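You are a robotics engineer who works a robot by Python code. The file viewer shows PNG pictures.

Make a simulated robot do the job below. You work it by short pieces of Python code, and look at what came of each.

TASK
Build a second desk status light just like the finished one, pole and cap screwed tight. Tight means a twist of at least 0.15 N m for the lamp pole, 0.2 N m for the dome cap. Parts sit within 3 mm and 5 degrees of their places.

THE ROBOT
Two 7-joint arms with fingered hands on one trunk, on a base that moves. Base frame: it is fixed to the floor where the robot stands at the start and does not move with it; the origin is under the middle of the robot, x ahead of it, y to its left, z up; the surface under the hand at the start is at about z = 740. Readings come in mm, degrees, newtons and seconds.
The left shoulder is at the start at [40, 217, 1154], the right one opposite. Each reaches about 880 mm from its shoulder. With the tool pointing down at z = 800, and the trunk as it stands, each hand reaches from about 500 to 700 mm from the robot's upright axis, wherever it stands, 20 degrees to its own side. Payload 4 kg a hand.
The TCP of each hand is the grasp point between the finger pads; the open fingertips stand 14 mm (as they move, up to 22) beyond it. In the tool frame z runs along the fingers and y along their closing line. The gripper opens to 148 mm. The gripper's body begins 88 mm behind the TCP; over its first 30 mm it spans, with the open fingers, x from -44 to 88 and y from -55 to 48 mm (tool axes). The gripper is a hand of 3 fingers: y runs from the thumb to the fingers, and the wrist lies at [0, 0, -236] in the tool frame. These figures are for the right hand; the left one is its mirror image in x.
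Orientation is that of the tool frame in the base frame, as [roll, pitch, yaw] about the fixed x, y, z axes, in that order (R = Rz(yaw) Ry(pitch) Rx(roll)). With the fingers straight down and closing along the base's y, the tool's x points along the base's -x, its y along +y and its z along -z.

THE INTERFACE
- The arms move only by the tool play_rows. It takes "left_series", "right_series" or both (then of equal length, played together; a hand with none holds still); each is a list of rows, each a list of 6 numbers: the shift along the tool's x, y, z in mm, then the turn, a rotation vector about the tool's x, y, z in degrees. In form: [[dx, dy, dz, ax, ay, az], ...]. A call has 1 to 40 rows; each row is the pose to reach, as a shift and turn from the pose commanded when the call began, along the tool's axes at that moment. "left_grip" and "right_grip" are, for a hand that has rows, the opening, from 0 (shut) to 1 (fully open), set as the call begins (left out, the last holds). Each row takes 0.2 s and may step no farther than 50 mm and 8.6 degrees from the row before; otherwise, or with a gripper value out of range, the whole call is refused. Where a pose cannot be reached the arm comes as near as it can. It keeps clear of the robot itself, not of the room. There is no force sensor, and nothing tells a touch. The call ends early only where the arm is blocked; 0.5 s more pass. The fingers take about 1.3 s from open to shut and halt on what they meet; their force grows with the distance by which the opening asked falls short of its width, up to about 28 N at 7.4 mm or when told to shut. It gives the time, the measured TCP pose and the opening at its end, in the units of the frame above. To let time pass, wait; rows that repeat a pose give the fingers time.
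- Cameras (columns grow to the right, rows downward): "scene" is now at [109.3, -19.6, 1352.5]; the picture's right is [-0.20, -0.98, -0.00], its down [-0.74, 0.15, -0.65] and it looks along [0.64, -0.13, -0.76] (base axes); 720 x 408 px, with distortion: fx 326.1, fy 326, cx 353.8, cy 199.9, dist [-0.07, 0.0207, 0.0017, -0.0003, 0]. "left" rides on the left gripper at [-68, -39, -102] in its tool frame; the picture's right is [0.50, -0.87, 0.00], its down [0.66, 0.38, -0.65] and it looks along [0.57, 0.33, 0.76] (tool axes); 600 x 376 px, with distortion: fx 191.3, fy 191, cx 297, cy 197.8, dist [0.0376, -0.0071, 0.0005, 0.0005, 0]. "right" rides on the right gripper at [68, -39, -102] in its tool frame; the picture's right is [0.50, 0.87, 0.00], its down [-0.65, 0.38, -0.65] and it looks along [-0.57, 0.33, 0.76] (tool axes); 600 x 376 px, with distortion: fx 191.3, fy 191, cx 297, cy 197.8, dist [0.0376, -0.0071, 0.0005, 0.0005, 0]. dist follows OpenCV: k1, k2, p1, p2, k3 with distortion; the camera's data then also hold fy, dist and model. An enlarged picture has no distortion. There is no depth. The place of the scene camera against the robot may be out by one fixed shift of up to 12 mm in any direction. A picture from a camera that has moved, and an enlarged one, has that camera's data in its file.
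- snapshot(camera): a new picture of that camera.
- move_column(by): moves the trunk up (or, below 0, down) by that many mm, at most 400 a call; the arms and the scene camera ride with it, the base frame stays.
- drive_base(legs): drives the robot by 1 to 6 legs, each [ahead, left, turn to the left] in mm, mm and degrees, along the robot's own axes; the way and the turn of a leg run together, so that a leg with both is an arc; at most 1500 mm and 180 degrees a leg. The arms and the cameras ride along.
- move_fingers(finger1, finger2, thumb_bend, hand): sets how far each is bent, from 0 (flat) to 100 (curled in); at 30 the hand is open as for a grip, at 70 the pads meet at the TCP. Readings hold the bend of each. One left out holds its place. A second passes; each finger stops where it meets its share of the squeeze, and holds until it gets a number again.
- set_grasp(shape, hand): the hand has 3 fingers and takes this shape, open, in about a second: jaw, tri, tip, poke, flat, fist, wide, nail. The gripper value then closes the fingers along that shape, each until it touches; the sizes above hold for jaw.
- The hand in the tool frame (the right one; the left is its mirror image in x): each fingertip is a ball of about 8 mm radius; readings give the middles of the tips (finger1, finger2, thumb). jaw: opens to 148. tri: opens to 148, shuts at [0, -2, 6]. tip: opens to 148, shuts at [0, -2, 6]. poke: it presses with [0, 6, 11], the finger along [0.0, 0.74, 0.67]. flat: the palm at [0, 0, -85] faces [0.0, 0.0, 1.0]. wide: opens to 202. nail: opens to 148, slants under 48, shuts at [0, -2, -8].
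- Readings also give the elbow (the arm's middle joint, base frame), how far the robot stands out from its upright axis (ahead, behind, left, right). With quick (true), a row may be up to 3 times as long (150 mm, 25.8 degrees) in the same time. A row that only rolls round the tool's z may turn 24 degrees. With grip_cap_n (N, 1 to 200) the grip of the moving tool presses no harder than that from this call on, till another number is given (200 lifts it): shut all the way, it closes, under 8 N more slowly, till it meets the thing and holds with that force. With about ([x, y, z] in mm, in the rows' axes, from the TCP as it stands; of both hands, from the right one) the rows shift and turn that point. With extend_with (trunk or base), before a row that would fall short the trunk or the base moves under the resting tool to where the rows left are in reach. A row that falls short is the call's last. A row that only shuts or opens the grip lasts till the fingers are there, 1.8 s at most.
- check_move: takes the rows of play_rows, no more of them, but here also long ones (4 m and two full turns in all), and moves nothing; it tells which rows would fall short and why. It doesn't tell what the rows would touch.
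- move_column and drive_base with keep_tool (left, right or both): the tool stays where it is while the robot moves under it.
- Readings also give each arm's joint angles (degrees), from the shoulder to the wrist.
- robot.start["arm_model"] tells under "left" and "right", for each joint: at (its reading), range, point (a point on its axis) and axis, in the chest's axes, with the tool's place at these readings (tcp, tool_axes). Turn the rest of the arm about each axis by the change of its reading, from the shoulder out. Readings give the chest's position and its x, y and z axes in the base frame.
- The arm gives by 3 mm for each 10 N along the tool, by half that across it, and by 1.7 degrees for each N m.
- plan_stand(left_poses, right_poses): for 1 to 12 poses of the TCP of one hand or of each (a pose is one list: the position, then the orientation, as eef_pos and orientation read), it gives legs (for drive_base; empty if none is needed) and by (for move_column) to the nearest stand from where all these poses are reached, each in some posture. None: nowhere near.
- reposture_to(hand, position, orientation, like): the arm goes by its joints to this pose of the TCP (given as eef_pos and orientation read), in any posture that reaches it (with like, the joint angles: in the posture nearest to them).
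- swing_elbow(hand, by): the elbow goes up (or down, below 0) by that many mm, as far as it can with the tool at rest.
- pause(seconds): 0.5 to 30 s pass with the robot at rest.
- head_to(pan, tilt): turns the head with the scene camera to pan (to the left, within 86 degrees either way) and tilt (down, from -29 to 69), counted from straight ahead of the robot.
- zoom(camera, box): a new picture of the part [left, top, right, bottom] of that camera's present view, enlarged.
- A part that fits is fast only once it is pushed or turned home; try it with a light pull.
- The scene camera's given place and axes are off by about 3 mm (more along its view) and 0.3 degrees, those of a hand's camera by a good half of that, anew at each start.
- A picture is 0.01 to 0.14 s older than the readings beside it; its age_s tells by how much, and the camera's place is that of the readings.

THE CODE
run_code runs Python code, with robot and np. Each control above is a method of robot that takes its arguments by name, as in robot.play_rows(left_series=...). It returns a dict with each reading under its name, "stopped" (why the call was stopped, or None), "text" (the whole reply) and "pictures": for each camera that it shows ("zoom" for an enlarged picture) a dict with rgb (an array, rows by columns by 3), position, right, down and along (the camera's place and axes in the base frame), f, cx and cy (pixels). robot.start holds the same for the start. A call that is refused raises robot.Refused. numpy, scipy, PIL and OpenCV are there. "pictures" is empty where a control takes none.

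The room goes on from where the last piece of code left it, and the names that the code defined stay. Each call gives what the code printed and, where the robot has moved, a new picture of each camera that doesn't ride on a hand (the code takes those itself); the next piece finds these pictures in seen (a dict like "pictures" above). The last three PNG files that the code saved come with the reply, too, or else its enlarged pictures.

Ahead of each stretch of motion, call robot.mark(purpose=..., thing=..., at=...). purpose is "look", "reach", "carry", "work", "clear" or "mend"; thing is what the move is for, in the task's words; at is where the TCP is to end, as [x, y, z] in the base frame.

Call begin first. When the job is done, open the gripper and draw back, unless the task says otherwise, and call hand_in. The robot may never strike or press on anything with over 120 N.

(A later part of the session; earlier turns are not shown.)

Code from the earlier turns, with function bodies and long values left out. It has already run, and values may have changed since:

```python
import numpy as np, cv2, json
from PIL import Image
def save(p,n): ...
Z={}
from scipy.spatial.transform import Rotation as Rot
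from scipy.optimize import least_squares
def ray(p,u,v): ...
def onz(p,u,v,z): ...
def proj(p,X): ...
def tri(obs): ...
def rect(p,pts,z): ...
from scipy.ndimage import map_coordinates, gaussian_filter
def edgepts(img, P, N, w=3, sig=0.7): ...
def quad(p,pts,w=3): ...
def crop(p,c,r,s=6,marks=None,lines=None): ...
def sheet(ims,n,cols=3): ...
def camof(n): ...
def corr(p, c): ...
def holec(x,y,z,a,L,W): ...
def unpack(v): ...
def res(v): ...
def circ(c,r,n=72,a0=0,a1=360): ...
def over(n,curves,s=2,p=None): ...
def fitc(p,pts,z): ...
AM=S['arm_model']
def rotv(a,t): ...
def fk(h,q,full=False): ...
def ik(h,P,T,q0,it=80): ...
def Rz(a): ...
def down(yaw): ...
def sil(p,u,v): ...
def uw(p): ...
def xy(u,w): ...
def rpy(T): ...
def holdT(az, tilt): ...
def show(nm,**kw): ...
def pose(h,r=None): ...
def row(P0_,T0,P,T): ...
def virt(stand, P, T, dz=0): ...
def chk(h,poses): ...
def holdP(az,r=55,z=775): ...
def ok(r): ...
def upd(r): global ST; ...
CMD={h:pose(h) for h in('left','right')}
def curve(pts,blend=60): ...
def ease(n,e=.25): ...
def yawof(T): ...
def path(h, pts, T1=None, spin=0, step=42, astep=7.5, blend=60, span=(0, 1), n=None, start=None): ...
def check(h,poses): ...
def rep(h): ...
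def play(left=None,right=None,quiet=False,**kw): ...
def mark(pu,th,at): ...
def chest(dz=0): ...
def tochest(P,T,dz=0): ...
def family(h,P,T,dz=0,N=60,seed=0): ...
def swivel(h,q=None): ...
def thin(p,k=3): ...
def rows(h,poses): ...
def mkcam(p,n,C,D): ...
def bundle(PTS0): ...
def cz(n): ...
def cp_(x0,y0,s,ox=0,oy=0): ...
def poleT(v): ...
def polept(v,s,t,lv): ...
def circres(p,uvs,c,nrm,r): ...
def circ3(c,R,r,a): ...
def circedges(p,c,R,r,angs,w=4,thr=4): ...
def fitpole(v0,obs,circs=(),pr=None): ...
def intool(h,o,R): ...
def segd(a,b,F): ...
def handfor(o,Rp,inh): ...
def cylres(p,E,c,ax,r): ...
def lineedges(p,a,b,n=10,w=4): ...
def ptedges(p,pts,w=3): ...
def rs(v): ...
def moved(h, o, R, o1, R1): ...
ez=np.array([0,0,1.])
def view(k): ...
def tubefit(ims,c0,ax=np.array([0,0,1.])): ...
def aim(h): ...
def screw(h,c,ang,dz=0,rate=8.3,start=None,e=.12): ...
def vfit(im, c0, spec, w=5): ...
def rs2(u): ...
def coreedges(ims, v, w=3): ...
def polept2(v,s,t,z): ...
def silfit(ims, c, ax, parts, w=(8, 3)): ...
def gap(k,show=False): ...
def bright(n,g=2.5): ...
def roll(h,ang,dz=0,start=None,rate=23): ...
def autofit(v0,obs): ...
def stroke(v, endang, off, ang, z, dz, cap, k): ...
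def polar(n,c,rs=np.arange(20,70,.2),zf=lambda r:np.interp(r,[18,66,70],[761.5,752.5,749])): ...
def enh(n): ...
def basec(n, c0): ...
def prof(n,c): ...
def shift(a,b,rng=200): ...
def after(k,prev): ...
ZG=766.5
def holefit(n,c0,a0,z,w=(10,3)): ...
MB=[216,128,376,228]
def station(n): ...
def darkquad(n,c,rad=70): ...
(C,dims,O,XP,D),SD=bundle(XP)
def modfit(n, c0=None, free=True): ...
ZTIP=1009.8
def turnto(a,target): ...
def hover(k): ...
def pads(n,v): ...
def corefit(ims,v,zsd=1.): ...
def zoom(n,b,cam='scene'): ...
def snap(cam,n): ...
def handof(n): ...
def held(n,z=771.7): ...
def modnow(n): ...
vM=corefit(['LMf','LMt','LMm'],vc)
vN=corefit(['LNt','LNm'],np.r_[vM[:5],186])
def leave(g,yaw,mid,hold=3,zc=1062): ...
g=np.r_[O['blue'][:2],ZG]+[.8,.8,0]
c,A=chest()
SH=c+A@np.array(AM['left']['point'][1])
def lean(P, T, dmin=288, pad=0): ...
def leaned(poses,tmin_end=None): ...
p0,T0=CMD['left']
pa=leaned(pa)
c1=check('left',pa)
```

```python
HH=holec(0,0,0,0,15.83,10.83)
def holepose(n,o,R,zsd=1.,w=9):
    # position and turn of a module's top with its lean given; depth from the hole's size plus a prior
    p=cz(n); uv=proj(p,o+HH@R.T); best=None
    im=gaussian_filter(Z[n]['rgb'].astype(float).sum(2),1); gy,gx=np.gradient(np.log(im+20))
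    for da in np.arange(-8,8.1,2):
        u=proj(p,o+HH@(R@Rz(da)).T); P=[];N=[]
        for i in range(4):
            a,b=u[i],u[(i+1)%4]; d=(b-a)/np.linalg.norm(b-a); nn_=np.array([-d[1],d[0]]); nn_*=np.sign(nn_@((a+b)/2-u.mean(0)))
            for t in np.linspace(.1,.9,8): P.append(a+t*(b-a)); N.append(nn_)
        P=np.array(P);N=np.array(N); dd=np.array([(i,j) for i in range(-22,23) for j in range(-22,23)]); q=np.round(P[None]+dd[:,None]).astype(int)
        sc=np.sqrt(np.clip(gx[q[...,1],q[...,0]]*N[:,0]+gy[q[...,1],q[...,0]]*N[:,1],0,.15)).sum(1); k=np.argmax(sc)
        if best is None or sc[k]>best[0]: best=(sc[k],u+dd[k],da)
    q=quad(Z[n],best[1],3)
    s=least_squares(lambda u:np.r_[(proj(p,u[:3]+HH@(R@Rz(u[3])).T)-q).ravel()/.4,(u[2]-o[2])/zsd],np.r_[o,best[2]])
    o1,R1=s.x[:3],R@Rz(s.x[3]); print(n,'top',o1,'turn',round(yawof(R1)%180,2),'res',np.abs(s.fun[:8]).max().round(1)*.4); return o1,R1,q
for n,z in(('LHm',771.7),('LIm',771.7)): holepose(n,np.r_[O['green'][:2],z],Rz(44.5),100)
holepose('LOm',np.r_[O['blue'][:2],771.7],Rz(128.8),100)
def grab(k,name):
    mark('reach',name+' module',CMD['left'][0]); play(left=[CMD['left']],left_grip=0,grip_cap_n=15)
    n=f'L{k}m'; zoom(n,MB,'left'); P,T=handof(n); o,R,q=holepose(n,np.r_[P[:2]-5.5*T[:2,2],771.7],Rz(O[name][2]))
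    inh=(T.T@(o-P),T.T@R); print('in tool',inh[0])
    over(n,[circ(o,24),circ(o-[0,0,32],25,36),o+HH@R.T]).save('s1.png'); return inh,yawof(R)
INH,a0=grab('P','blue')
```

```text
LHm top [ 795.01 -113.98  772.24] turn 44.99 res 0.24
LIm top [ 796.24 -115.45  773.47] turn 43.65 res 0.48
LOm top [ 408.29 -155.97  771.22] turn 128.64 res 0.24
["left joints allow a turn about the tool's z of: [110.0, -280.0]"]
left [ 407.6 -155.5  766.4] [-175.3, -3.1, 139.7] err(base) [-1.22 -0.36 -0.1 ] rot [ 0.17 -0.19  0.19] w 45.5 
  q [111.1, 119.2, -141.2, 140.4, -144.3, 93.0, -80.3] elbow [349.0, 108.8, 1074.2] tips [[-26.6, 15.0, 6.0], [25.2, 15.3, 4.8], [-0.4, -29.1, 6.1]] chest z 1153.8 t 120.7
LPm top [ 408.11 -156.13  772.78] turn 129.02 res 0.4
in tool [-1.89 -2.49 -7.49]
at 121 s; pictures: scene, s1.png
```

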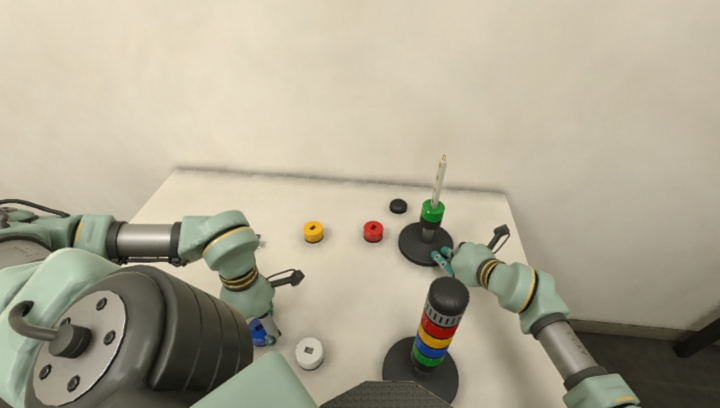

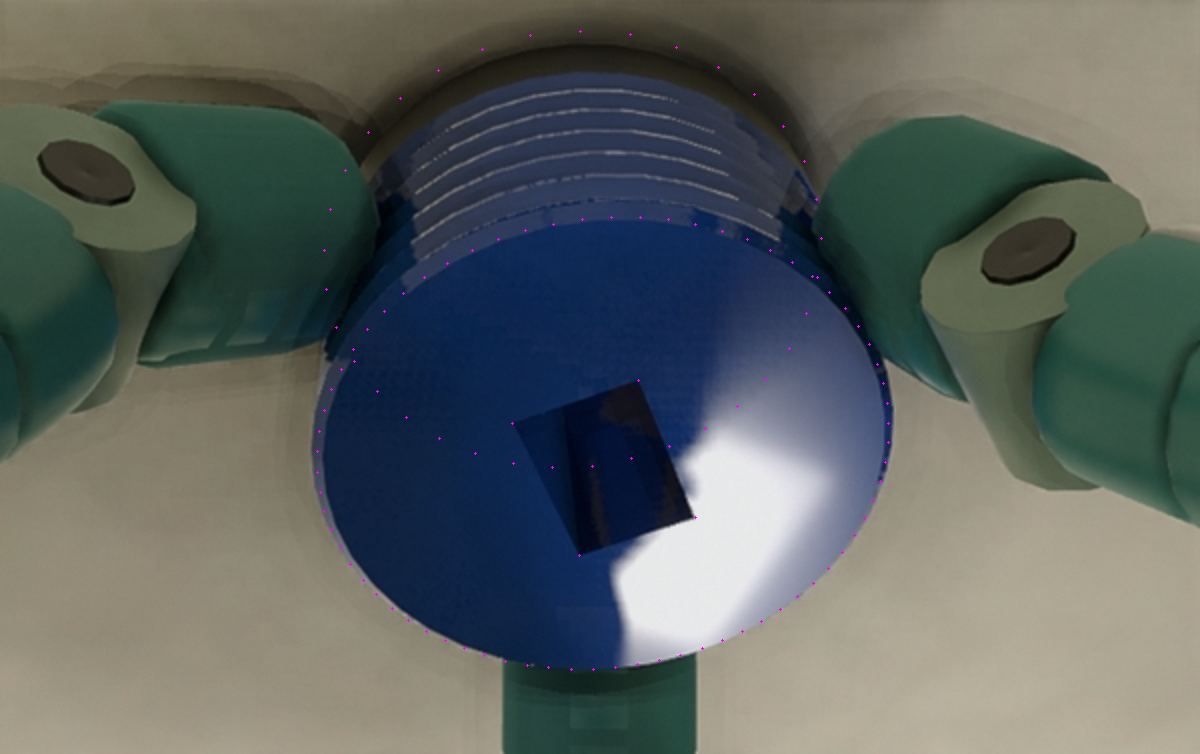

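```python
GEO=dict(rt=24.0,rg=24.6,zg=-27.)
def modedges(n,o,R,w):
    p=cz(n); d=R.T@(p['position']-o); az=np.degrees(np.arctan2(d[1],d[0]))
    Et=circedges(p,o,R,GEO['rt'],az+np.r_[135:226:5],w,3); Eg=circedges(p,o+R[:,2]*GEO['zg'],R,GEO['rg'],az+np.r_[-42:43:3],w,1.5); return Et,Eg
def full(n,o,R,geo=False,zsd=3,show=None):
    o,R,q=holepose(n,o,R,zsd); p=cz(n); o0=o.copy()
    for w in (6,2.5):
        Et,Eg=modedges(n,o,R,w)
        def rs(u):
            R1=R@Rot.from_rotvec(np.radians([0,0,u[5]] if geo else u[3:6])).as_matrix(); rt,rg=(u[6:8] if geo else (GEO['rt'],GEO['rg']))
            return np.r_[(proj(p,u[:3]+HH@R1.T)-q).ravel()*2,circres(p,Et,u[:3],R1[:,2],rt),circres(p,Eg,u[:3]+R1[:,2]*GEO['zg'],R1[:,2],rg),(u[2]-o0[2])/zsd]
        s=least_squares(rs,np.r_[o,0,0,0,24,24.6][:8 if geo else 6],loss='cauchy'); u=s.x; o=u[:3]; R=R@Rot.from_rotvec(np.radians([0,0,u[5]] if geo else u[3:6])).as_matrix()
    print('  full: top',o,'turn',round(yawof(R)%180,2),'lean',R[:2,2]*57.3,u[6:],'med',np.median(np.abs(s.fun)).round(2))
    if show: over(n,[circ3(o,R,GEO['rt'],np.arange(0,360,5)),circ3(o+R[:,2]*GEO['zg'],R,GEO['rg'],np.arange(0,360,5)),o+HH@R.T]).save(show+'.png')
    return o,R
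full('LHm',np.r_[O['green'][:2],771.7],Rz(44.9),True);full('LOm',np.r_[O['blue'][:2],771.7],Rz(128.8),True);full('LIm',np.r_[O['green'][:2],771.7],Rz(44),True)
o,R=full('LPm',np.r_[O['blue'][:2],771.7],Rz(128.8),show='s1')
```

```text
LHm top [ 795.   -113.96  772.21] turn 45.01 res 0.27999999999999997
  full: top [ 794.93 -113.86  772.07] turn 44.99 lean [0. 0.] [23.92 24.14] med 0.17
LOm top [ 408.29 -155.98  771.23] turn 128.64 res 0.24
  full: top [ 408.2  -155.86  771.06] turn 128.62 lean [0. 0.] [23.85 24.11] med 0.12
LIm top [ 796.24 -115.45  773.46] turn 43.65 res 0.44000000000000006
  full: top [ 796.23 -115.39  773.4 ] turn 43.59 lean [0. 0.] [24.06 24.07] med 0.06
LPm top [ 408.15 -156.21  772.89] turn 129.0 res 0.36000000000000004
  full: top [ 407.3  -154.61  770.64] turn 129.05 lean [ 1.14 -1.11] [] med 0.37
at 121 s; pictures: s1.png
```

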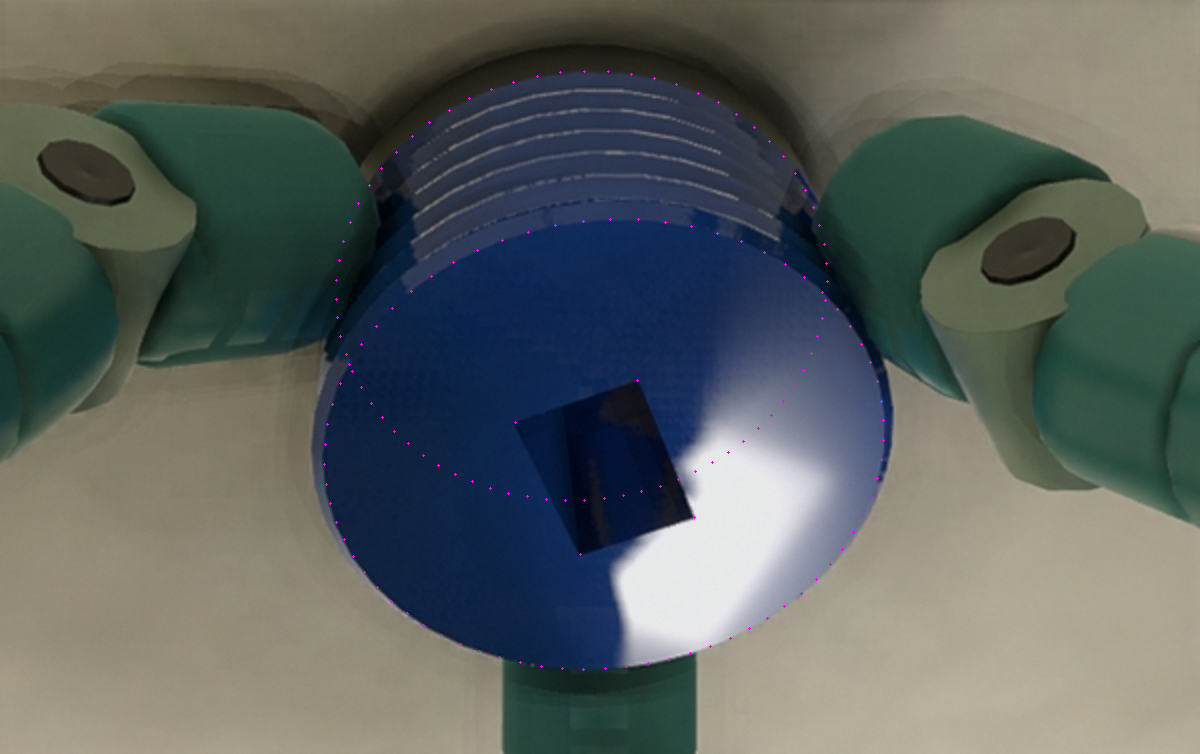

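```python
GEO.update(rt=23.9,rg=24.1)
def inhand(n,o,R): P,T=handof(n); return T.T@(o-P),T.T@R
o,R=full('LPm',np.r_[O['blue'][:2],771.7],Rz(128.8)); INH=inhand('LPm',o,R); print(INH[0])
BL=np.array([641.3,-514.6]); PSI=189.
def carry(name,a0,first,mid,dpsi=None,k=None,lean_=False):
    dpsi=turnto(a0,PSI) if dpsi is None else dpsi; Ph,Th=handfor([*BL,ZTIP+9+32],Rz(a0+dpsi),INH); Ph=Ph+[1.3,0,-1]; g=CMD['left'][0]
    u=np.r_[(np.array(mid)-Ph)[:2],0]; u/=np.linalg.norm(u)
    pa=path('left',[g+first,mid,Ph+75*u+[0,0,21],Ph+[0,0,14],Ph],Th,spin=dpsi,blend=[30,100,60,12],span=(.1,.9),astep=6.5)
    c1=check('left',pa); print(dpsi,len(pa),c1)
    if c1.startswith('every'): mark('carry',name+' module',Ph); play(left=pa); hover(k)
    return pa
pa=carry('blue',yawof(R),[38,10,36],(560,-270,950),k='Q')
```

```text
LPm top [ 408.15 -156.21  772.89] turn 129.0 res 0.36000000000000004
  full: top [ 407.71 -155.34  771.68] turn 129.17 lean [ 1.01 -0.64] [] med 0.28
[-1.13 -2.06 -6.38]
59.829574478252454 17 every row is in reach
["left joints allow a turn about the tool's z of: [140.0, -230.0]"]
left [ 640.2 -514.5 1045.7] [-175.4, -2.0, -160.6] err(base) [-0.62 -0.9   2.38] rot [0.01 0.19 0.21] w 45.4 
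  q [111.7, 49.1, -103.5, 77.2, -111.7, 111.2, -29.8] elbow [545.3, -231.6, 1244.6] tips [[-26.6, 15.0, 6.0], [25.1, 14.6, 4.4], [-0.4, -29.1, 6.1]] chest z 1155.6 t 124.7
at 125 s; pictures: scene, s1.png
```

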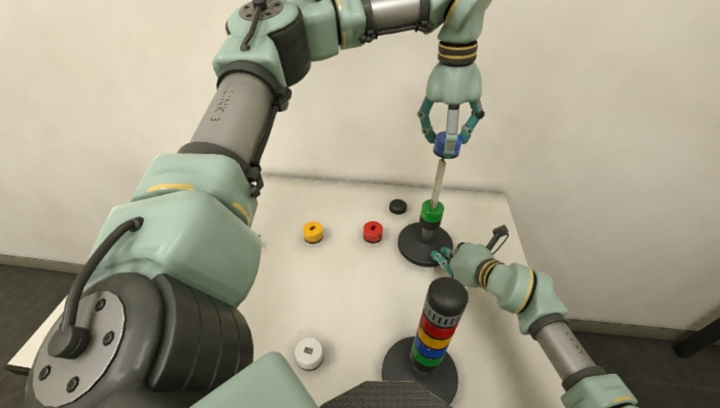

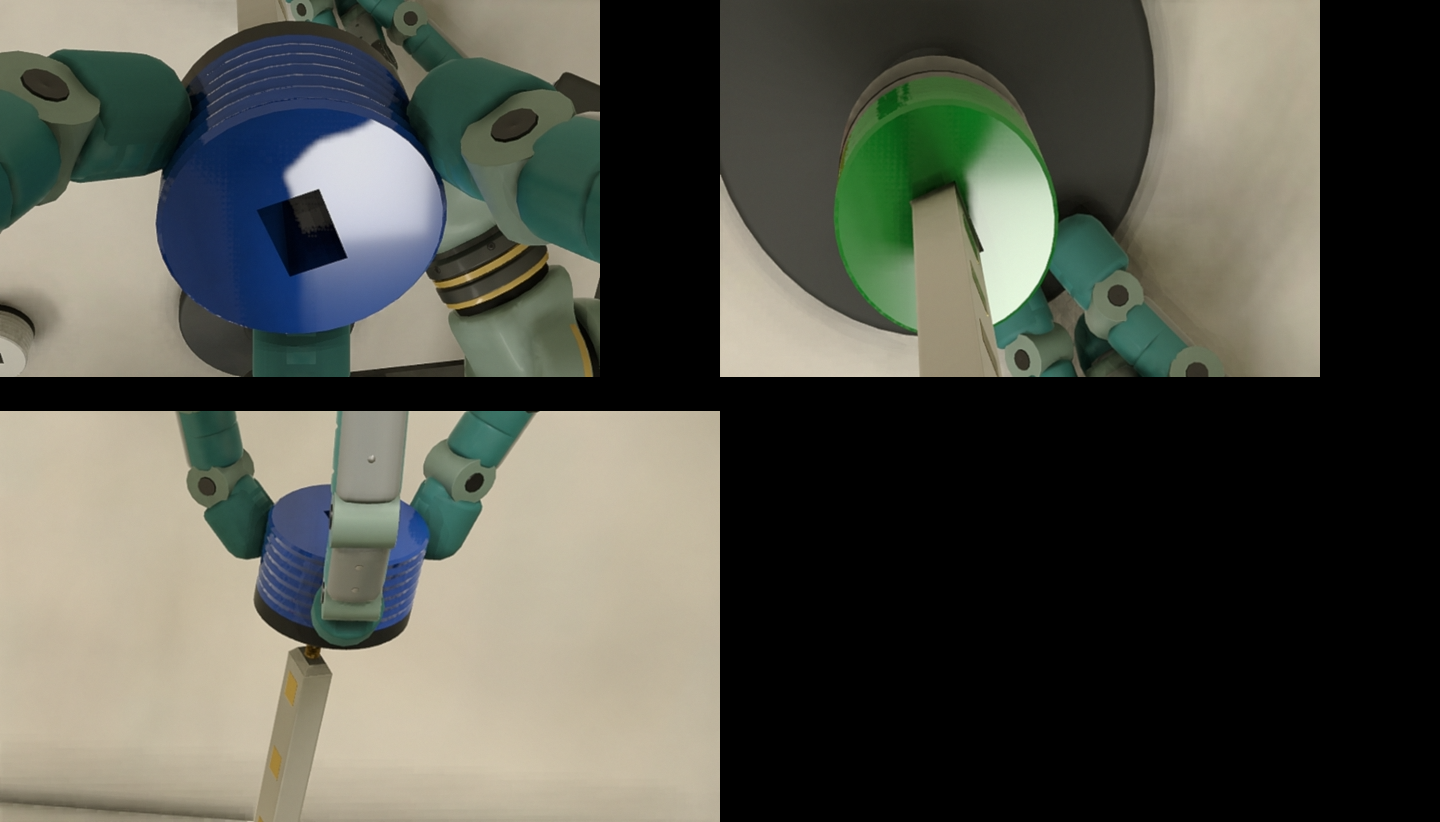

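```python
def stackfit(n,ztop,c0,psi,r=24.9,dz=-1.3,show=True):
    p=cz(n); u=np.r_[c0[:2],ztop,psi]
    for w in (12,5,2.5):
        c=u[:3]; d=p['position']-c; az=np.degrees(np.arctan2(d[1],d[0]))
        E=circedges(p,c+[0,0,dz],np.eye(3),r,az+np.r_[75:146:4,215:286:4],w,3)
        Eg=circedges(p,c+[0,0,-27],np.eye(3),24.1,az+np.r_[-40:41:5],min(w,5),2) if w<12 else np.zeros((0,2))
        cor=np.array([[s*7.5,t*4.9,0] for s in(1,-1) for t in(1,-1)])
        def cs(u): return np.r_[u[:2],0]+cor@Rz(u[3]).T
        an=[np.cross(np.r_[-d[:2],0],np.r_[(q-p['position'])[:2],0])[2]/np.linalg.norm((q-p['position'])[:2]) for q in cs(u)]; L=[]
        for i in(np.argmin(an),np.argmax(an)):
            uv=proj(p,[cs(u)[i]+[0,0,ztop+8],cs(u)[i]+[0,0,min(ztop+85,990)]]); t=min(1,(368-uv[0,1])/(uv[1,1]-uv[0,1])); L.append((i,lineedges(p,uv[0],uv[0]+t*(uv[1]-uv[0]),12,w)))
        def rs(u):
            out=[circres(p,E,u[:3]+[0,0,dz],ez,r),circres(p,Eg,u[:3]+[0,0,-27],ez,24.1),[(u[2]-ztop)/1.,(u[3]-psi)/.5]]
            for i,e in L:
                uv=proj(p,[cs(u)[i]+[0,0,ztop],cs(u)[i]+[0,0,ztop+60]]); dd=(uv[1]-uv[0])/np.linalg.norm(uv[1]-uv[0]); out.append((e-uv[0])@np.array([-dd[1],dd[0]]))
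            return np.concatenate(out)
        s=least_squares(rs,u,loss='cauchy'); u=s.x
    print(n,'stack',u,'med',np.median(np.abs(s.fun)).round(2))
    im=over(n,[circ(u[:3]+[0,0,dz],r),circ(u[:3]+[0,0,-27],24.1,20,az-45,az+45)]+[np.array([cs(u)[i]+[0,0,z] for z in np.arange(ztop,995,4)]) for i,e in L],s=1)
    return u,im
def measure(k,ztop):
    P,T=handof(f'L{k}m'); o,R=full(f'L{k}m',P+T@INH[0],T@INH[1],zsd=1.5); u,im=stackfit(f'L{k}f',ztop,BL,PSI)
    sheet([over(f'L{k}m',[circ3(o,R,GEO['rt'],np.arange(0,360,5)),circ3(o+R[:,2]*GEO['zg'],R,GEO['rg'],np.arange(0,360,5)),o+HH@R.T],s=1),im],'s2',2)
    bot=o-32*R[:,2]; print('bottom',bot,'off',bot[:2]-u[:2],'turn off',turnto(u[3],yawof(R))); return o,R,u
o,R,u=measure('Q',873.5)
try: corefit(['SQt'],np.r_[BL,996,0,0,PSI],.01)
except Exception as e: print(e)
```

```text
LQm top [ 641.48 -515.35 1051.56] turn 8.54 res 0.16000000000000003
  full: top [ 641.37 -515.34 1051.43] turn 8.58 lean [0.1  0.41] [] med 0.28
LQf stack [ 643.15 -513.61  871.9   190.11] med 0.64
bottom [ 641.32 -515.57 1019.43] off [-1.83 -1.96] turn off -1.5318423327348683
['SQt'] 2 pads: core [ 641.48 -514.86  996.    188.62] rms 0.15
at 125 s; pictures: s2.png
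```

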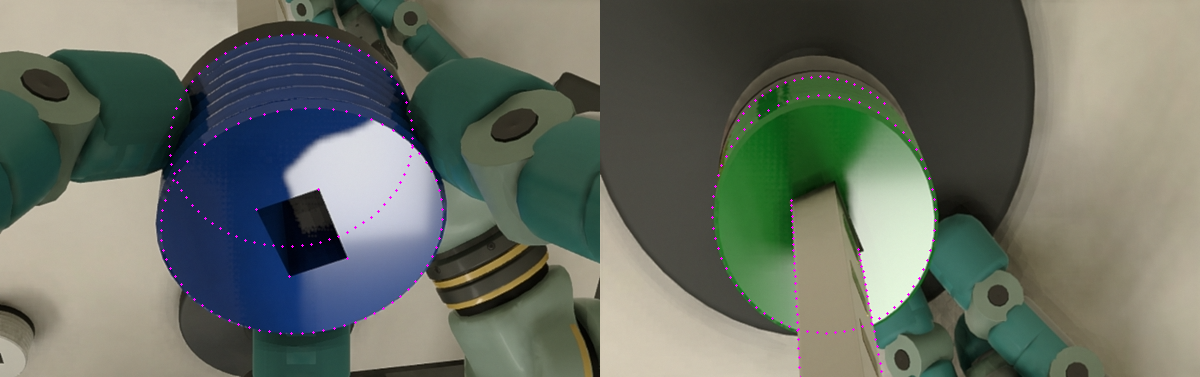

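```python
def scenecheck(k,zb):
    n=f'S{k}t'; p=cz(n); vs=corefit([n],np.r_[BL,996,0,0,PSI],.01); c=np.r_[vs[:2],zb]
    for w in(8,3):
        d=p['position']-c; az=np.degrees(np.arctan2(d[1],d[0])); E=circedges(p,c,np.eye(3),24.9,az+np.r_[-85:86:5],w,8)
        c[:2]=least_squares(lambda u:circres(p,E,np.r_[u,zb],ez,24.9),c[:2],loss='cauchy').x
    e=-d[:2]/np.linalg.norm(d[:2]); l=np.array([-e[1],e[0]]); print('scene: lateral off',((c[:2]-vs[:2])@l).round(2),'along',((c[:2]-vs[:2])@e).round(2)); return l,(c[:2]-vs[:2])@l
l,lat=scenecheck('Q',1019.4); print('left lateral',(o[:2]-32*R[:2,2]-u[:2])@l)
l,lat=scenecheck('J',1018.); l,lat=scenecheck('K',987.)
```

```text
['SQt'] 2 pads: core [ 641.48 -514.86  996.    188.62] rms 0.15
scene: lateral off -2.45 along -0.94
left lateral -2.432340901692497
['SJt'] 1 pads: core [ 640.84 -514.98  996.    202.88] rms 0.14
scene: lateral off -0.16 along -2.25
Traceback (most recent call last):
  File "code85", line 9, in <module>
    l,lat=scenecheck('J',1018.); l,lat=scenecheck('K',987.)
                                       ~~~~~~~~~~^^^^^^^^^^
  File "code85", line 3, in scenecheck
    n=f'S{k}t'; p=cz(n); vs=corefit([n],np.r_[BL,996,0,0,PSI],.01); c=np.r_[vs[:2],zb]
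                            ~~~~~~~^^^^^^^^^^^^^^^^^^^^^^^^^^^^^^^
  File "code73", line 19, in corefit
    s=least_squares(rs,[*v[:3],v[5]],loss='soft_l1'); print(ims,len(ob),'pads: core',s.x,'rms',np.sqrt(np.mean(s.fun**2)).round(2)); return np.r_[s.x[:3],0,0,s.x[3]]
  File "code73", line 18, in rs
    o,R=poleT([*u[:3],0,0,u[3]]); return np.r_[np.concatenate([(proj(cz(n),o+X@R.T)-q).ravel() for n,X,q in ob]),(u[2]-v[2])/zsd*.7]
                                               ~~~~~~~~~~~~~~^^^^^^^^^^^^^^^^^^^^^^^^^^^^^^^^^^^^^^^^^^^^^^^^^^^
ValueError: need at least one array to concatenate
at 125 s; pictures: none, as the robot has not moved
```

```python
def insert(name,k,o,R,d,zend,dpsi=0):
    bot=o-32*R[:,2]; dR=Rz(dpsi)@Rot.from_rotvec(np.cross(R[:,2],ez)*.7).as_matrix(); p,T=CMD['left']; pm=handof(f'L{k}m')[0]
    P1=p+(bot+dR@(pm-bot)-pm)+np.r_[d,-4]; T1=dR@T; P2=P1+[0,0,-(bot[2]-4-987)]
    mark('carry',name+' module',np.r_[P2[:2],zend])
    play(left=path('left',[P1],T1,n=2)+path('left',[P2],start=(P1,T1),step=6.5))
    zoom(f'L{k}n',MB,'left'); a,b=Z[f'L{k}m'],Z[f'L{k}n']; P,T=handof(f'L{k}n'); i0=inhand(f'L{k}m',o,R)
    o2,R2,q=holepose(f'L{k}n',P+T@i0[0],T@i0[1],1.); slip=inhand(f'L{k}n',o2,R2)[0]-i0[0]; ez_=pose('left')[0][2]-CMD['left'][0][2]; print('slip',slip,'z err',ez_)
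    if np.linalg.norm(slip)<3 and ez_<3.5:
        play(left=path('left',[np.r_[P2[:2],zend]],step=16)); ok_=True
    else: ok_=False
    zoom(f'S{k}u',[385,145,505,240]); zoom(f'L{k}o',MB,'left'); zoom(f'R{k}w',[0,0,300,188],'right')
    sheet([Image.fromarray(Z[n]['rgb']) for n in[f'L{k}n',f'L{k}o',f'S{k}u',f'R{k}w']],'s1',2); return ok_
insert('blue','Q',o,R,np.array([1.5,2.0]),937,.4)
```

```text
["left joints allow a turn about the tool's z of: [140.0, -220.0]"]
left [ 640.7 -513.  1011. ] [-175.1, -1.5, -160.1] err(base) [-1.59 -1.26  0.11] rot [ 0.57 -0.16  0.15] w 45.4 
  q [107.9, 50.9, -102.6, 80.3, -112.5, 106.9, -25.8] elbow [552.9, -225.9, 1229.0] tips [[-26.9, 13.3, 5.9], [25.1, 14.6, 4.4], [-0.4, -29.1, 6.1]] chest z 1155.6 t 127.0
LQn top [ 641.47 -514.07 1017.8 ] turn 8.95 res 0.16000000000000003
slip [-0.28 -0.21 -0.07] z err 0.11094869673411267
["left joints allow a turn about the tool's z of: [150.0, -220.0]"]
left [ 640.3 -511.5  939. ] [-175.5, -1.9, -160.2] err(base) [-1.99  0.24  2.  ] rot [0.16 0.25 0.22] w 45.5 
  q [99.1, 52.0, -101.3, 82.0, -112.9, 98.4, -21.3] elbow [558.0, -225.9, 1188.5] tips [[-26.9, 13.3, 5.9], [25.1, 14.6, 4.4], [-0.4, -29.1, 6.1]] chest z 1155.6 t 128.7
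at 129 s; pictures: scene, s1.png
```

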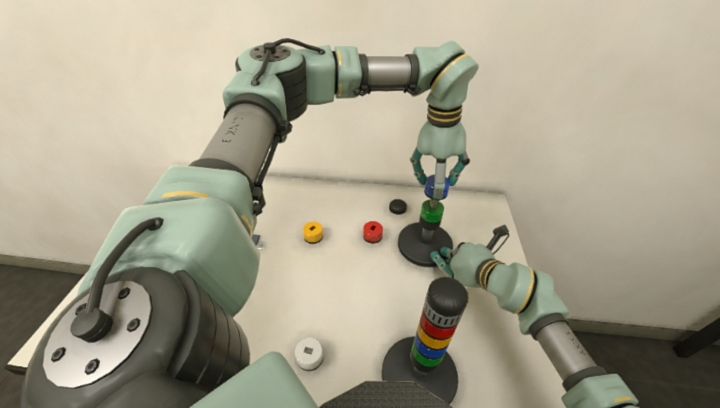

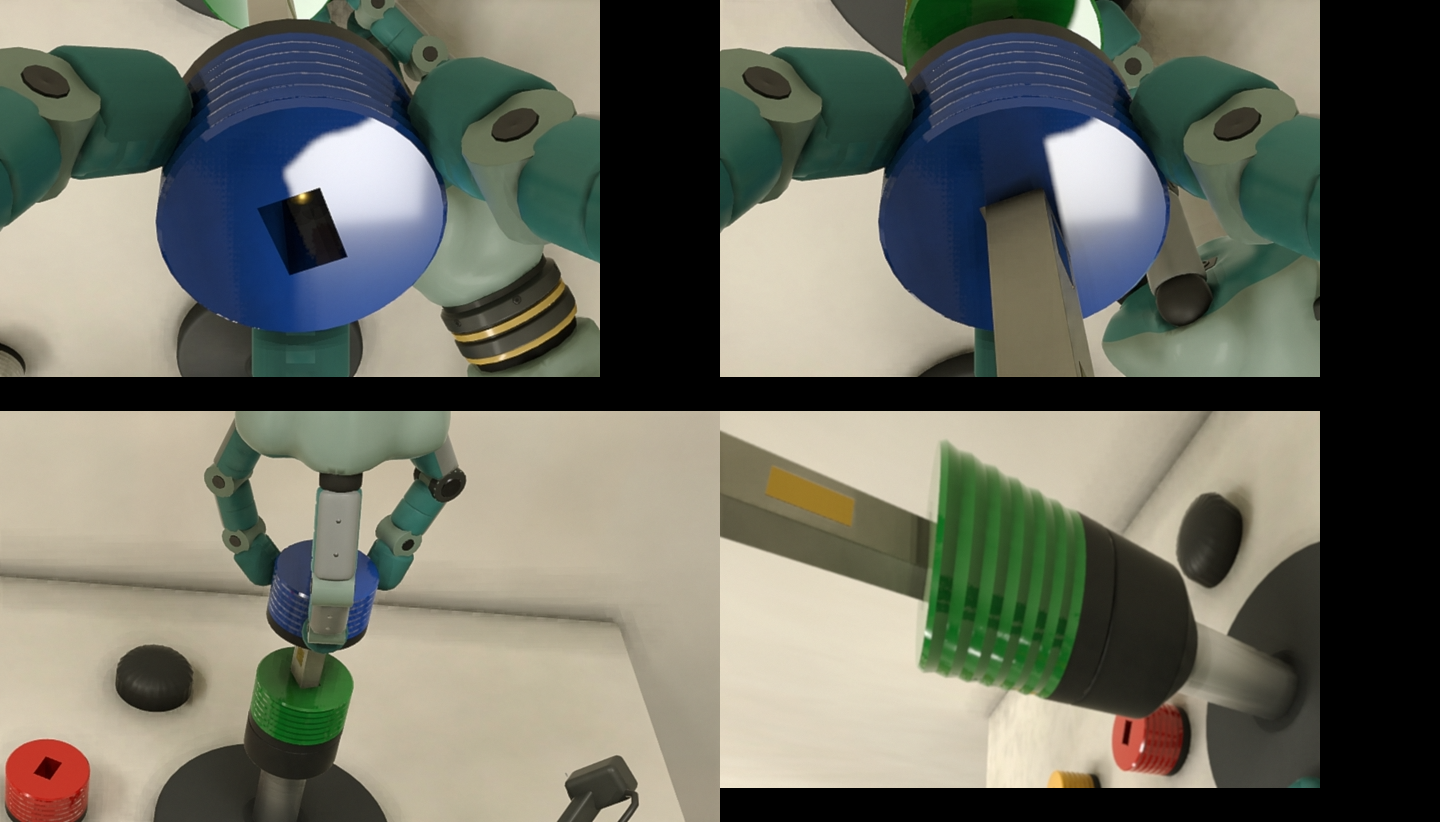

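```python
def fetch(name,yaw,mid,k,zc=1058):
    g=np.r_[O[name][:2],ZG]+[1.,.8,.5]; pa=leave(g,yaw,mid,hold=0,zc=zc); c1=check('left',pa); print(len(pa),c1)
    if not c1.startswith('every'): return
    mark('clear','placed module',CMD['left'][0]); play(left=[CMD['left']],left_grip=.58,quiet=True)
    mark('reach',name+' module',g); play(left=pa)
    zoom(f'L{k}m',MB,'left'); P,T=handof(f'L{k}m'); o,R,q=holepose(f'L{k}m',np.r_[O[name][:2],771.7],Rz(O[name][2])); print('offset from hand',o-P)
    zoom(f'S{k}t',[385,150,505,260]); zoom(f'R{k}w',[0,0,300,188],'right')
    sheet([Image.fromarray(Z[n]['rgb']) for n in[f'L{k}m',f'S{k}t',f'R{k}w']],'s2',2); return o-P
off=fetch('yellow',215,(662,-330,985),'T')
if off is not None and np.linalg.norm(off[:2])<5: INH,a0=grab('U','yellow')
```

```text
16 every row is in reach
["left joints allow a turn about the tool's z of: [150.0, -220.0]"]
["left joints allow a turn about the tool's z of: [150.0, -190.0]"]
left [ 669.7 -234.3  768.9] [-179.8, 0.1, -145.3] err(base) [-2.29 -1.82  1.9 ] rot [ 0.2 -0.1  0.3] w 84.8 
  q [85.3, 81.9, -113.6, 90.6, -111.2, 72.4, -16.5] elbow [515.7, -36.8, 1138.9] tips [[-44.0, 25.1, 6.0], [43.8, 24.7, 6.0], [0.0, -51.4, 5.8]] chest z 1155.6 t 133.9
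LTm top [ 672.58 -232.8   772.15] turn 136.07 res 0.12
offset from hand [2.73 1.29 3.86]
["left joints allow a turn about the tool's z of: [150.0, -190.0]"]
left [ 669.6 -234.2  768.6] [-179.7, 0.1, -145.3] err(base) [-2.39 -1.72  1.6 ] rot [ 0.3 -0.1  0.3] w 45.7 
  q [85.3, 81.9, -113.6, 90.6, -111.2, 72.3, -16.5] elbow [515.7, -36.8, 1138.9] tips [[-27.4, 15.8, 5.5], [25.7, 14.8, 5.4], [0.1, -28.5, 5.2]] chest z 1155.6 t 136.5
LUm top [ 671.83 -233.33  772.88] turn 137.06 res 0.4
in tool [-2.09 -0.62 -4.81]
at 137 s; pictures: scene, s2.png, s1.png
```

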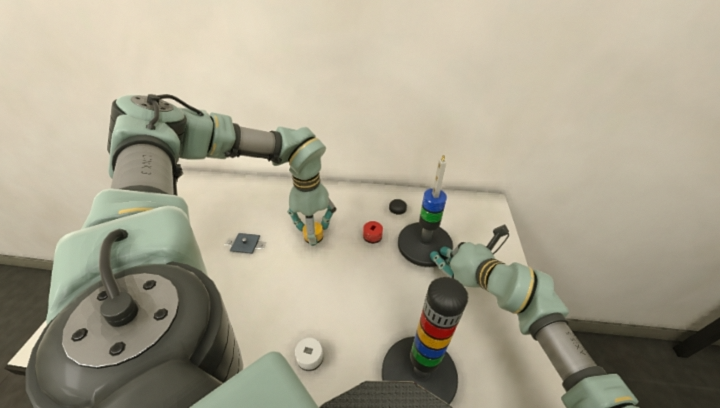

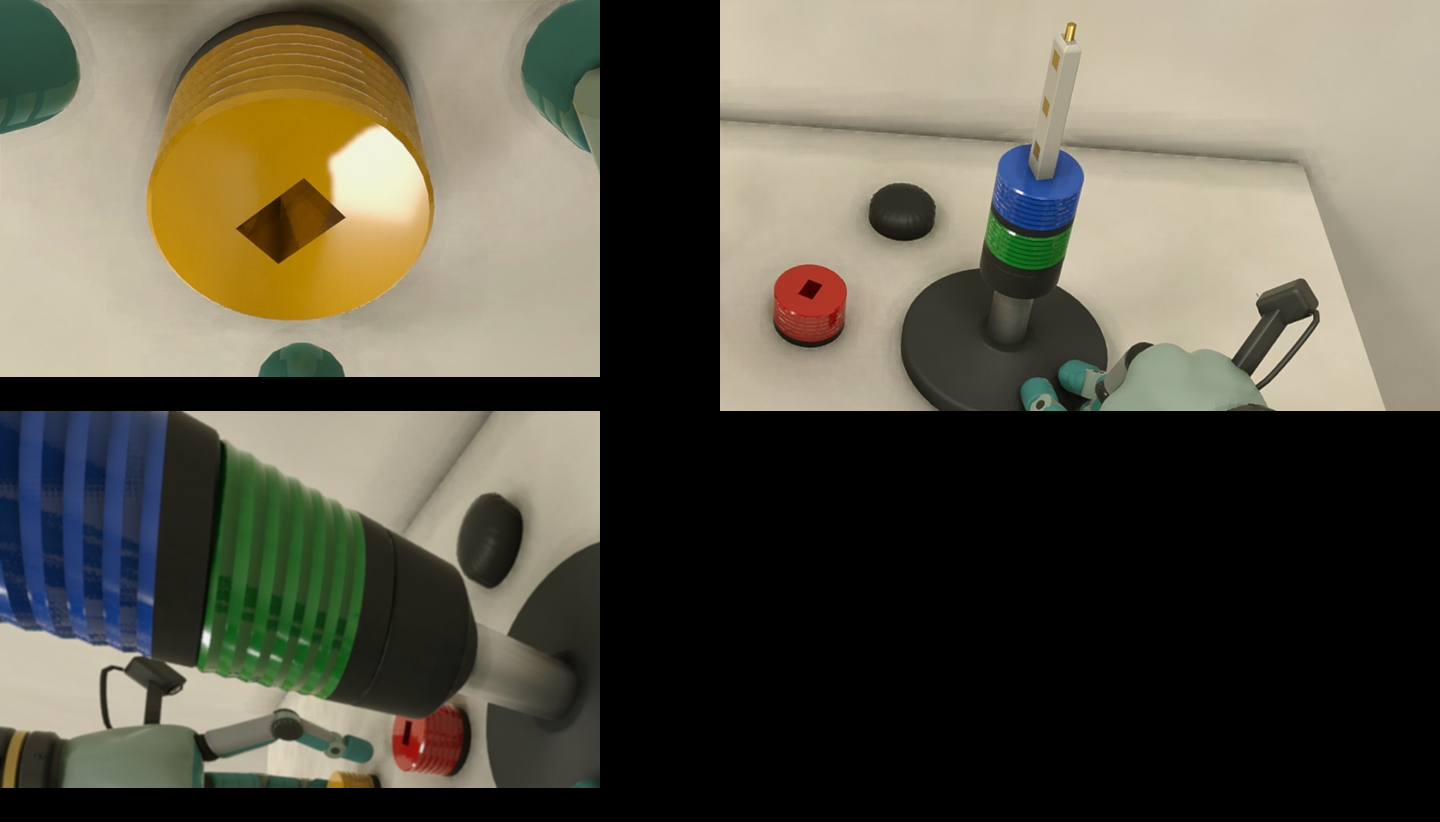

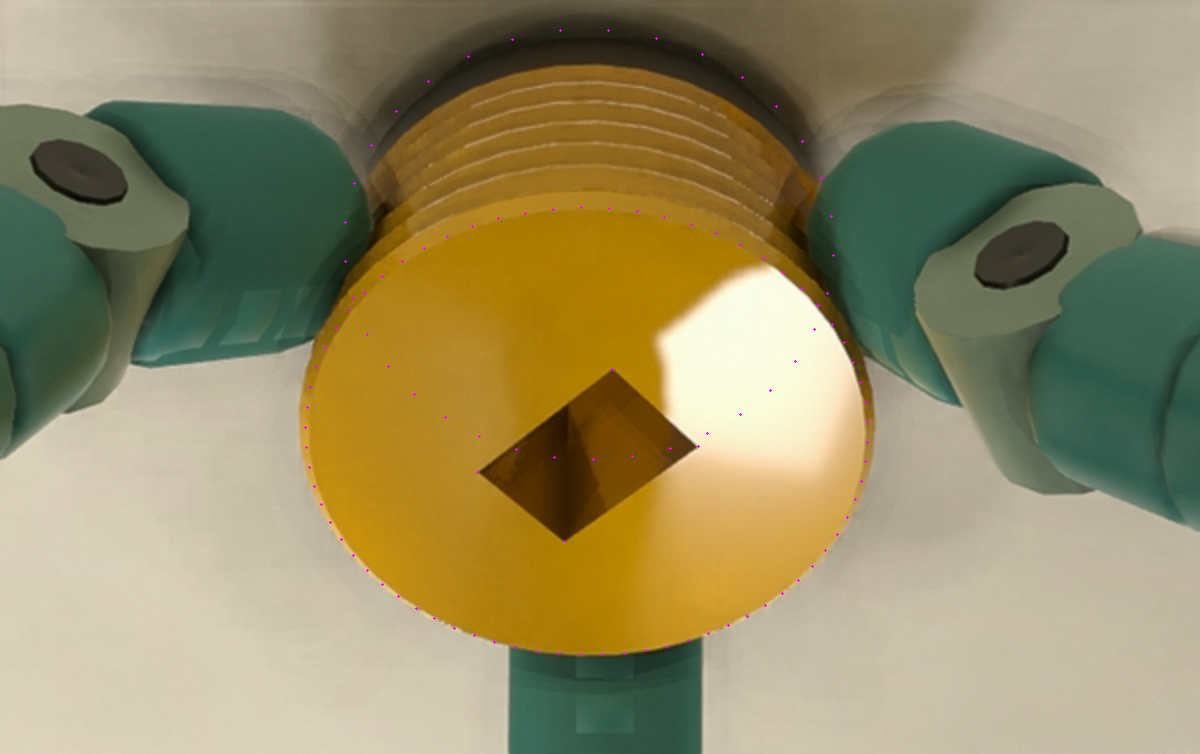

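```python
o,R=full('LUm',np.r_[O['yellow'][:2],771.7],Rz(a0),zsd=1.5); INH=inhand('LUm',o,R)
BL=np.array([642.,-513.6])
pa=carry('yellow',yawof(R),[0,0,70],(662,-320,990),k='V')
o,R,u=measure('V',904.5)
try:
    vl=corefit(['LVf'],np.r_[u[:2],996,0,0,PSI],1); print('off by pads',o[:2]-32*R[:2,2]-vl[:2])
except Exception as e: print(e)
l,lat=scenecheck('V',o[2]-32); print('left lateral',(o[:2]-32*R[:2,2]-u[:2])@l)
```

```text
LUm top [ 671.87 -233.33  772.94] turn 137.05 res 0.32000000000000006
  full: top [ 671.58 -233.35  772.55] turn 137.04 lean [0.43 0.2 ] [] med 0.27
51.962885769570136 14 every row is in reach
["left joints allow a turn about the tool's z of: [200.0, -160.0]"]
left [ 643.4 -515.9 1044.9] [-179.4, 0.6, -93.4] err(base) [ 0.66 -0.51 -0.4 ] rot [ 0.25 -0.    0.1 ] w 45.7 
  q [109.5, 45.7, -100.7, 73.4, -119.9, 120.3, 32.3] elbow [545.8, -255.9, 1241.8] tips [[-26.9, 15.5, 6.2], [25.1, 15.0, 5.0], [0.1, -28.5, 5.2]] chest z 1154.7 t 139.8
LVm top [ 642.31 -513.82 1049.14] turn 8.29 res 0.08000000000000002
  full: top [ 642.28 -513.87 1049.08] turn 8.21 lean [-0.07  0.13] [] med 0.25
LVf stack [ 644.11 -512.35  909.85  188.95] med 0.79
bottom [ 642.32 -513.94 1017.08] off [-1.79 -1.6 ] turn off -0.7314386576989023
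need at least one array to concatenate
['SVt'] 2 pads: core [ 641.49 -514.76  996.    188.89] rms 0.13
scene: lateral off -1.24 along 0.5
left lateral -2.074496216962606
at 140 s; pictures: scene, s1.png, s2.png
```

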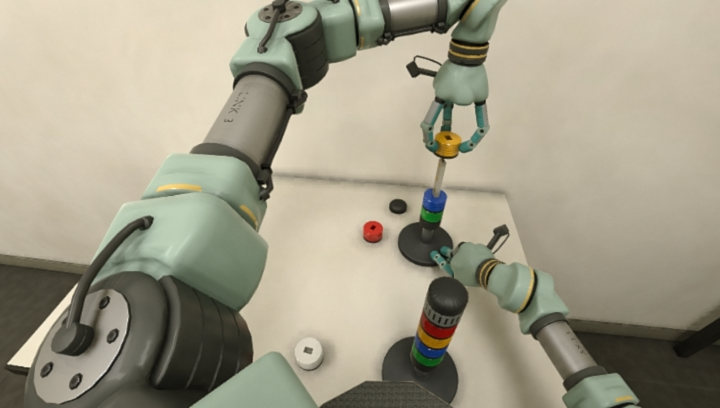

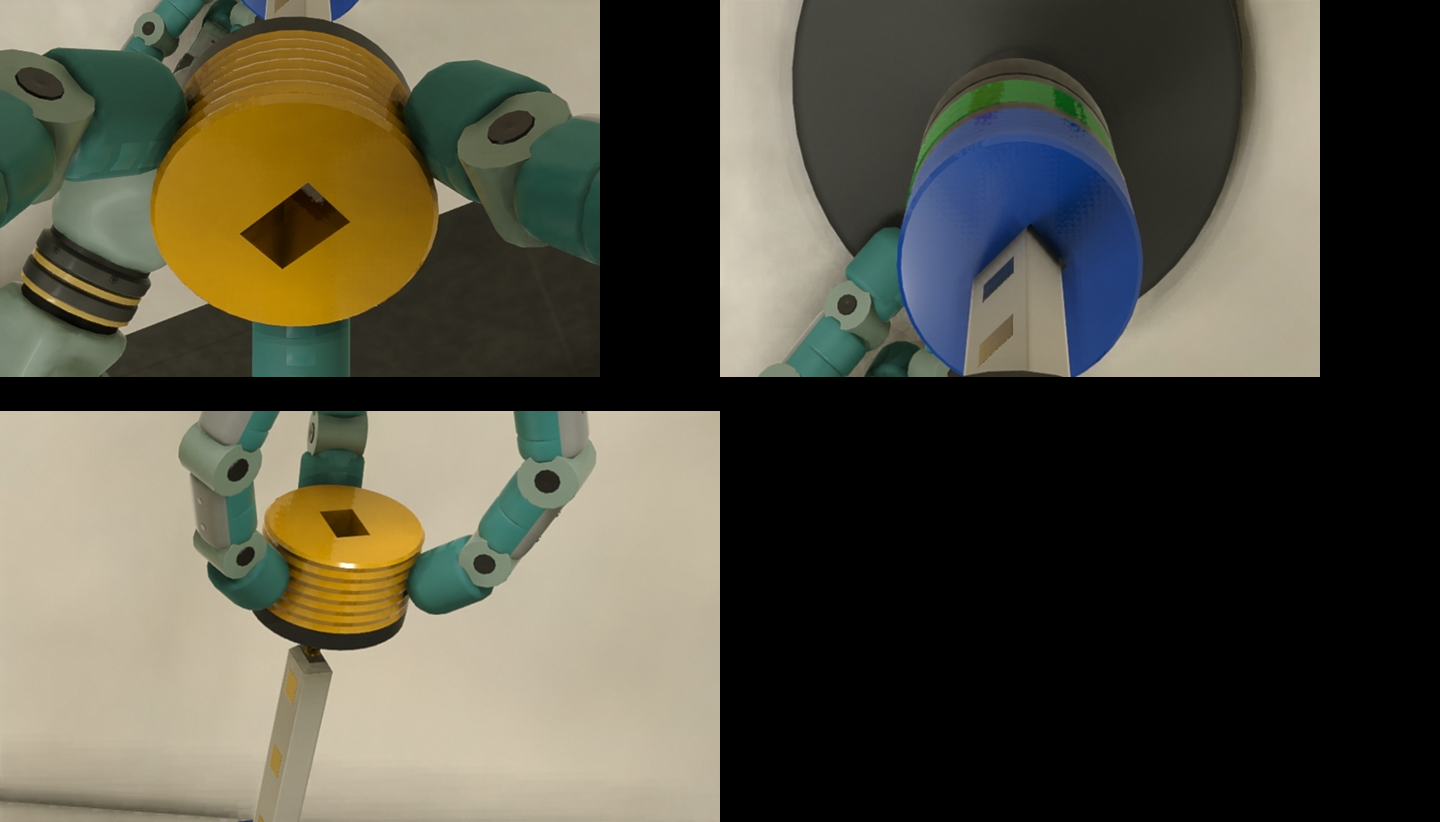

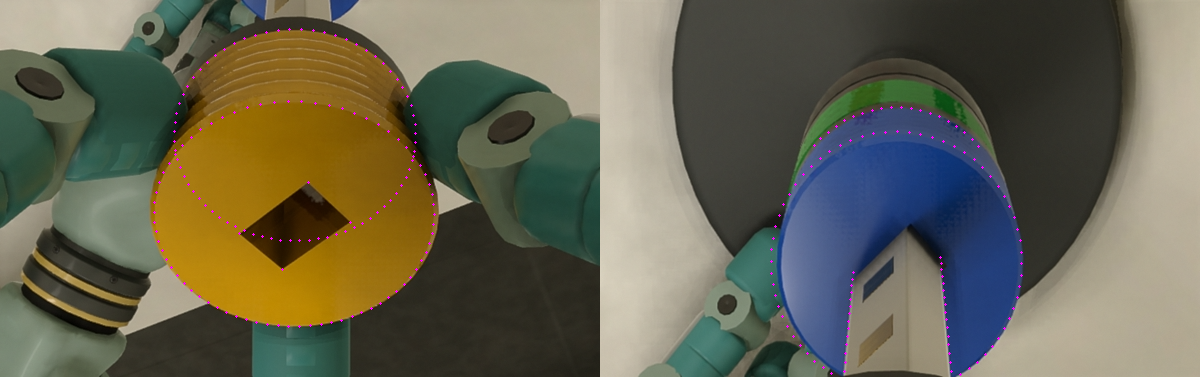

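```python
def pads(n,v,rng=14):
    p=cz(n); o,R=poleT(v); sg=np.sign(R[:,1]@(p['position']-o)); im=Z[n]['rgb'].astype(float); H,W=im.shape[:2]
    G=[np.gradient(gaussian_filter(im[...,c],1)) for c in range(3)]; out=[]
    for k in range(5):
        X=np.array([[s*4,sg*5,-10.5-32*k+t*5] for s,t in[(1,1),(-1,1),(-1,-1),(1,-1)]]); uv=proj(p,o+X@R.T)
        if o[2]-15.5-32*k<STACK or uv.min()<6 or uv[:,0].max()>W-7 or uv[:,1].max()>H-7: continue
        P=[];N=[]
        for i in range(4):
            a,b=uv[i],uv[(i+1)%4]; d=(b-a)/np.linalg.norm(b-a)
            for t in np.linspace(.1,.9,6): P.append(a+t*(b-a)); N.append([-d[1],d[0]])
        P=np.array(P);N=np.array(N); dd=np.array([(i,j) for i in range(-rng,rng+1) for j in range(-rng,rng+1)]); q=np.round(P[None]+dd[:,None]).astype(int); q[...,0]=q[...,0].clip(0,W-1); q[...,1]=q[...,1].clip(0,H-1)
        g=np.sqrt(sum((gx[q[...,1],q[...,0]]*N[:,0]+gy[q[...,1],q[...,0]]*N[:,1])**2 for gy,gx in G)); sc=np.log(np.minimum(g,15)+.7).mean(1); j=np.argmax(sc)
        if sc[j]<1.3: continue
        try: qq=quad(Z[n],uv+dd[j],2.5)
        except Exception: continue
        if np.abs(qq-qq.mean(0)-(uv-uv.mean(0))).max()<3: out.append((n,X,qq))
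    return out
STACK=905
vl=corefit(['LVf'],np.r_[643,-513.5,996.3,0,0,PSI],.6); off=o[:2]-32*R[:2,2]-vl[:2]; print('off by pads',off,'lateral',off@l)
```

```text
['LVf'] 1 pads: core [ 643.5  -513.17  996.27  189.08] rms 0.13
off by pads [-1.18 -0.77] lateral -1.0989841602156516
at 140 s; pictures: none, as the robot has not moved
```

```python
insert('yellow','V',o,R,-off,933,.7)
```

```text
["left joints allow a turn about the tool's z of: [210.0, -160.0]"]
left [ 642.6 -514.3 1016.5] [-179.2, 0.4, -93.0] err(base) [-1.37  0.38  1.29] rot [0.5  0.29 0.39] w 45.7 
  q [105.9, 46.9, -99.3, 75.6, -120.2, 116.9, 35.8] elbow [553.1, -250.1, 1223.8] tips [[-26.9, 15.5, 6.2], [25.0, 14.1, 4.9], [0.1, -28.5, 5.2]] chest z 1154.7 t 141.8
LVn top [ 641.58 -513.38 1020.88] turn 8.87 res 0.08000000000000002
slip [ 0.07 -0.04  0.06] z err 1.285459343790535
["left joints allow a turn about the tool's z of: [220.0, -150.0]"]
left [ 643.1 -514.7  933.4] [-179.2, 0.4, -93.0] err(base) [-0.87 -0.02  0.4 ] rot [0.5  0.29 0.39] w 45.8 
  q [95.7, 48.4, -96.9, 78.4, -120.8, 107.2, 42.3] elbow [555.5, -249.7, 1176.9] tips [[-26.9, 15.5, 6.2], [25.0, 14.1, 4.9], [0.1, -28.5, 5.2]] chest z 1154.7 t 143.9
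at 144 s; pictures: scene, s1.png
```

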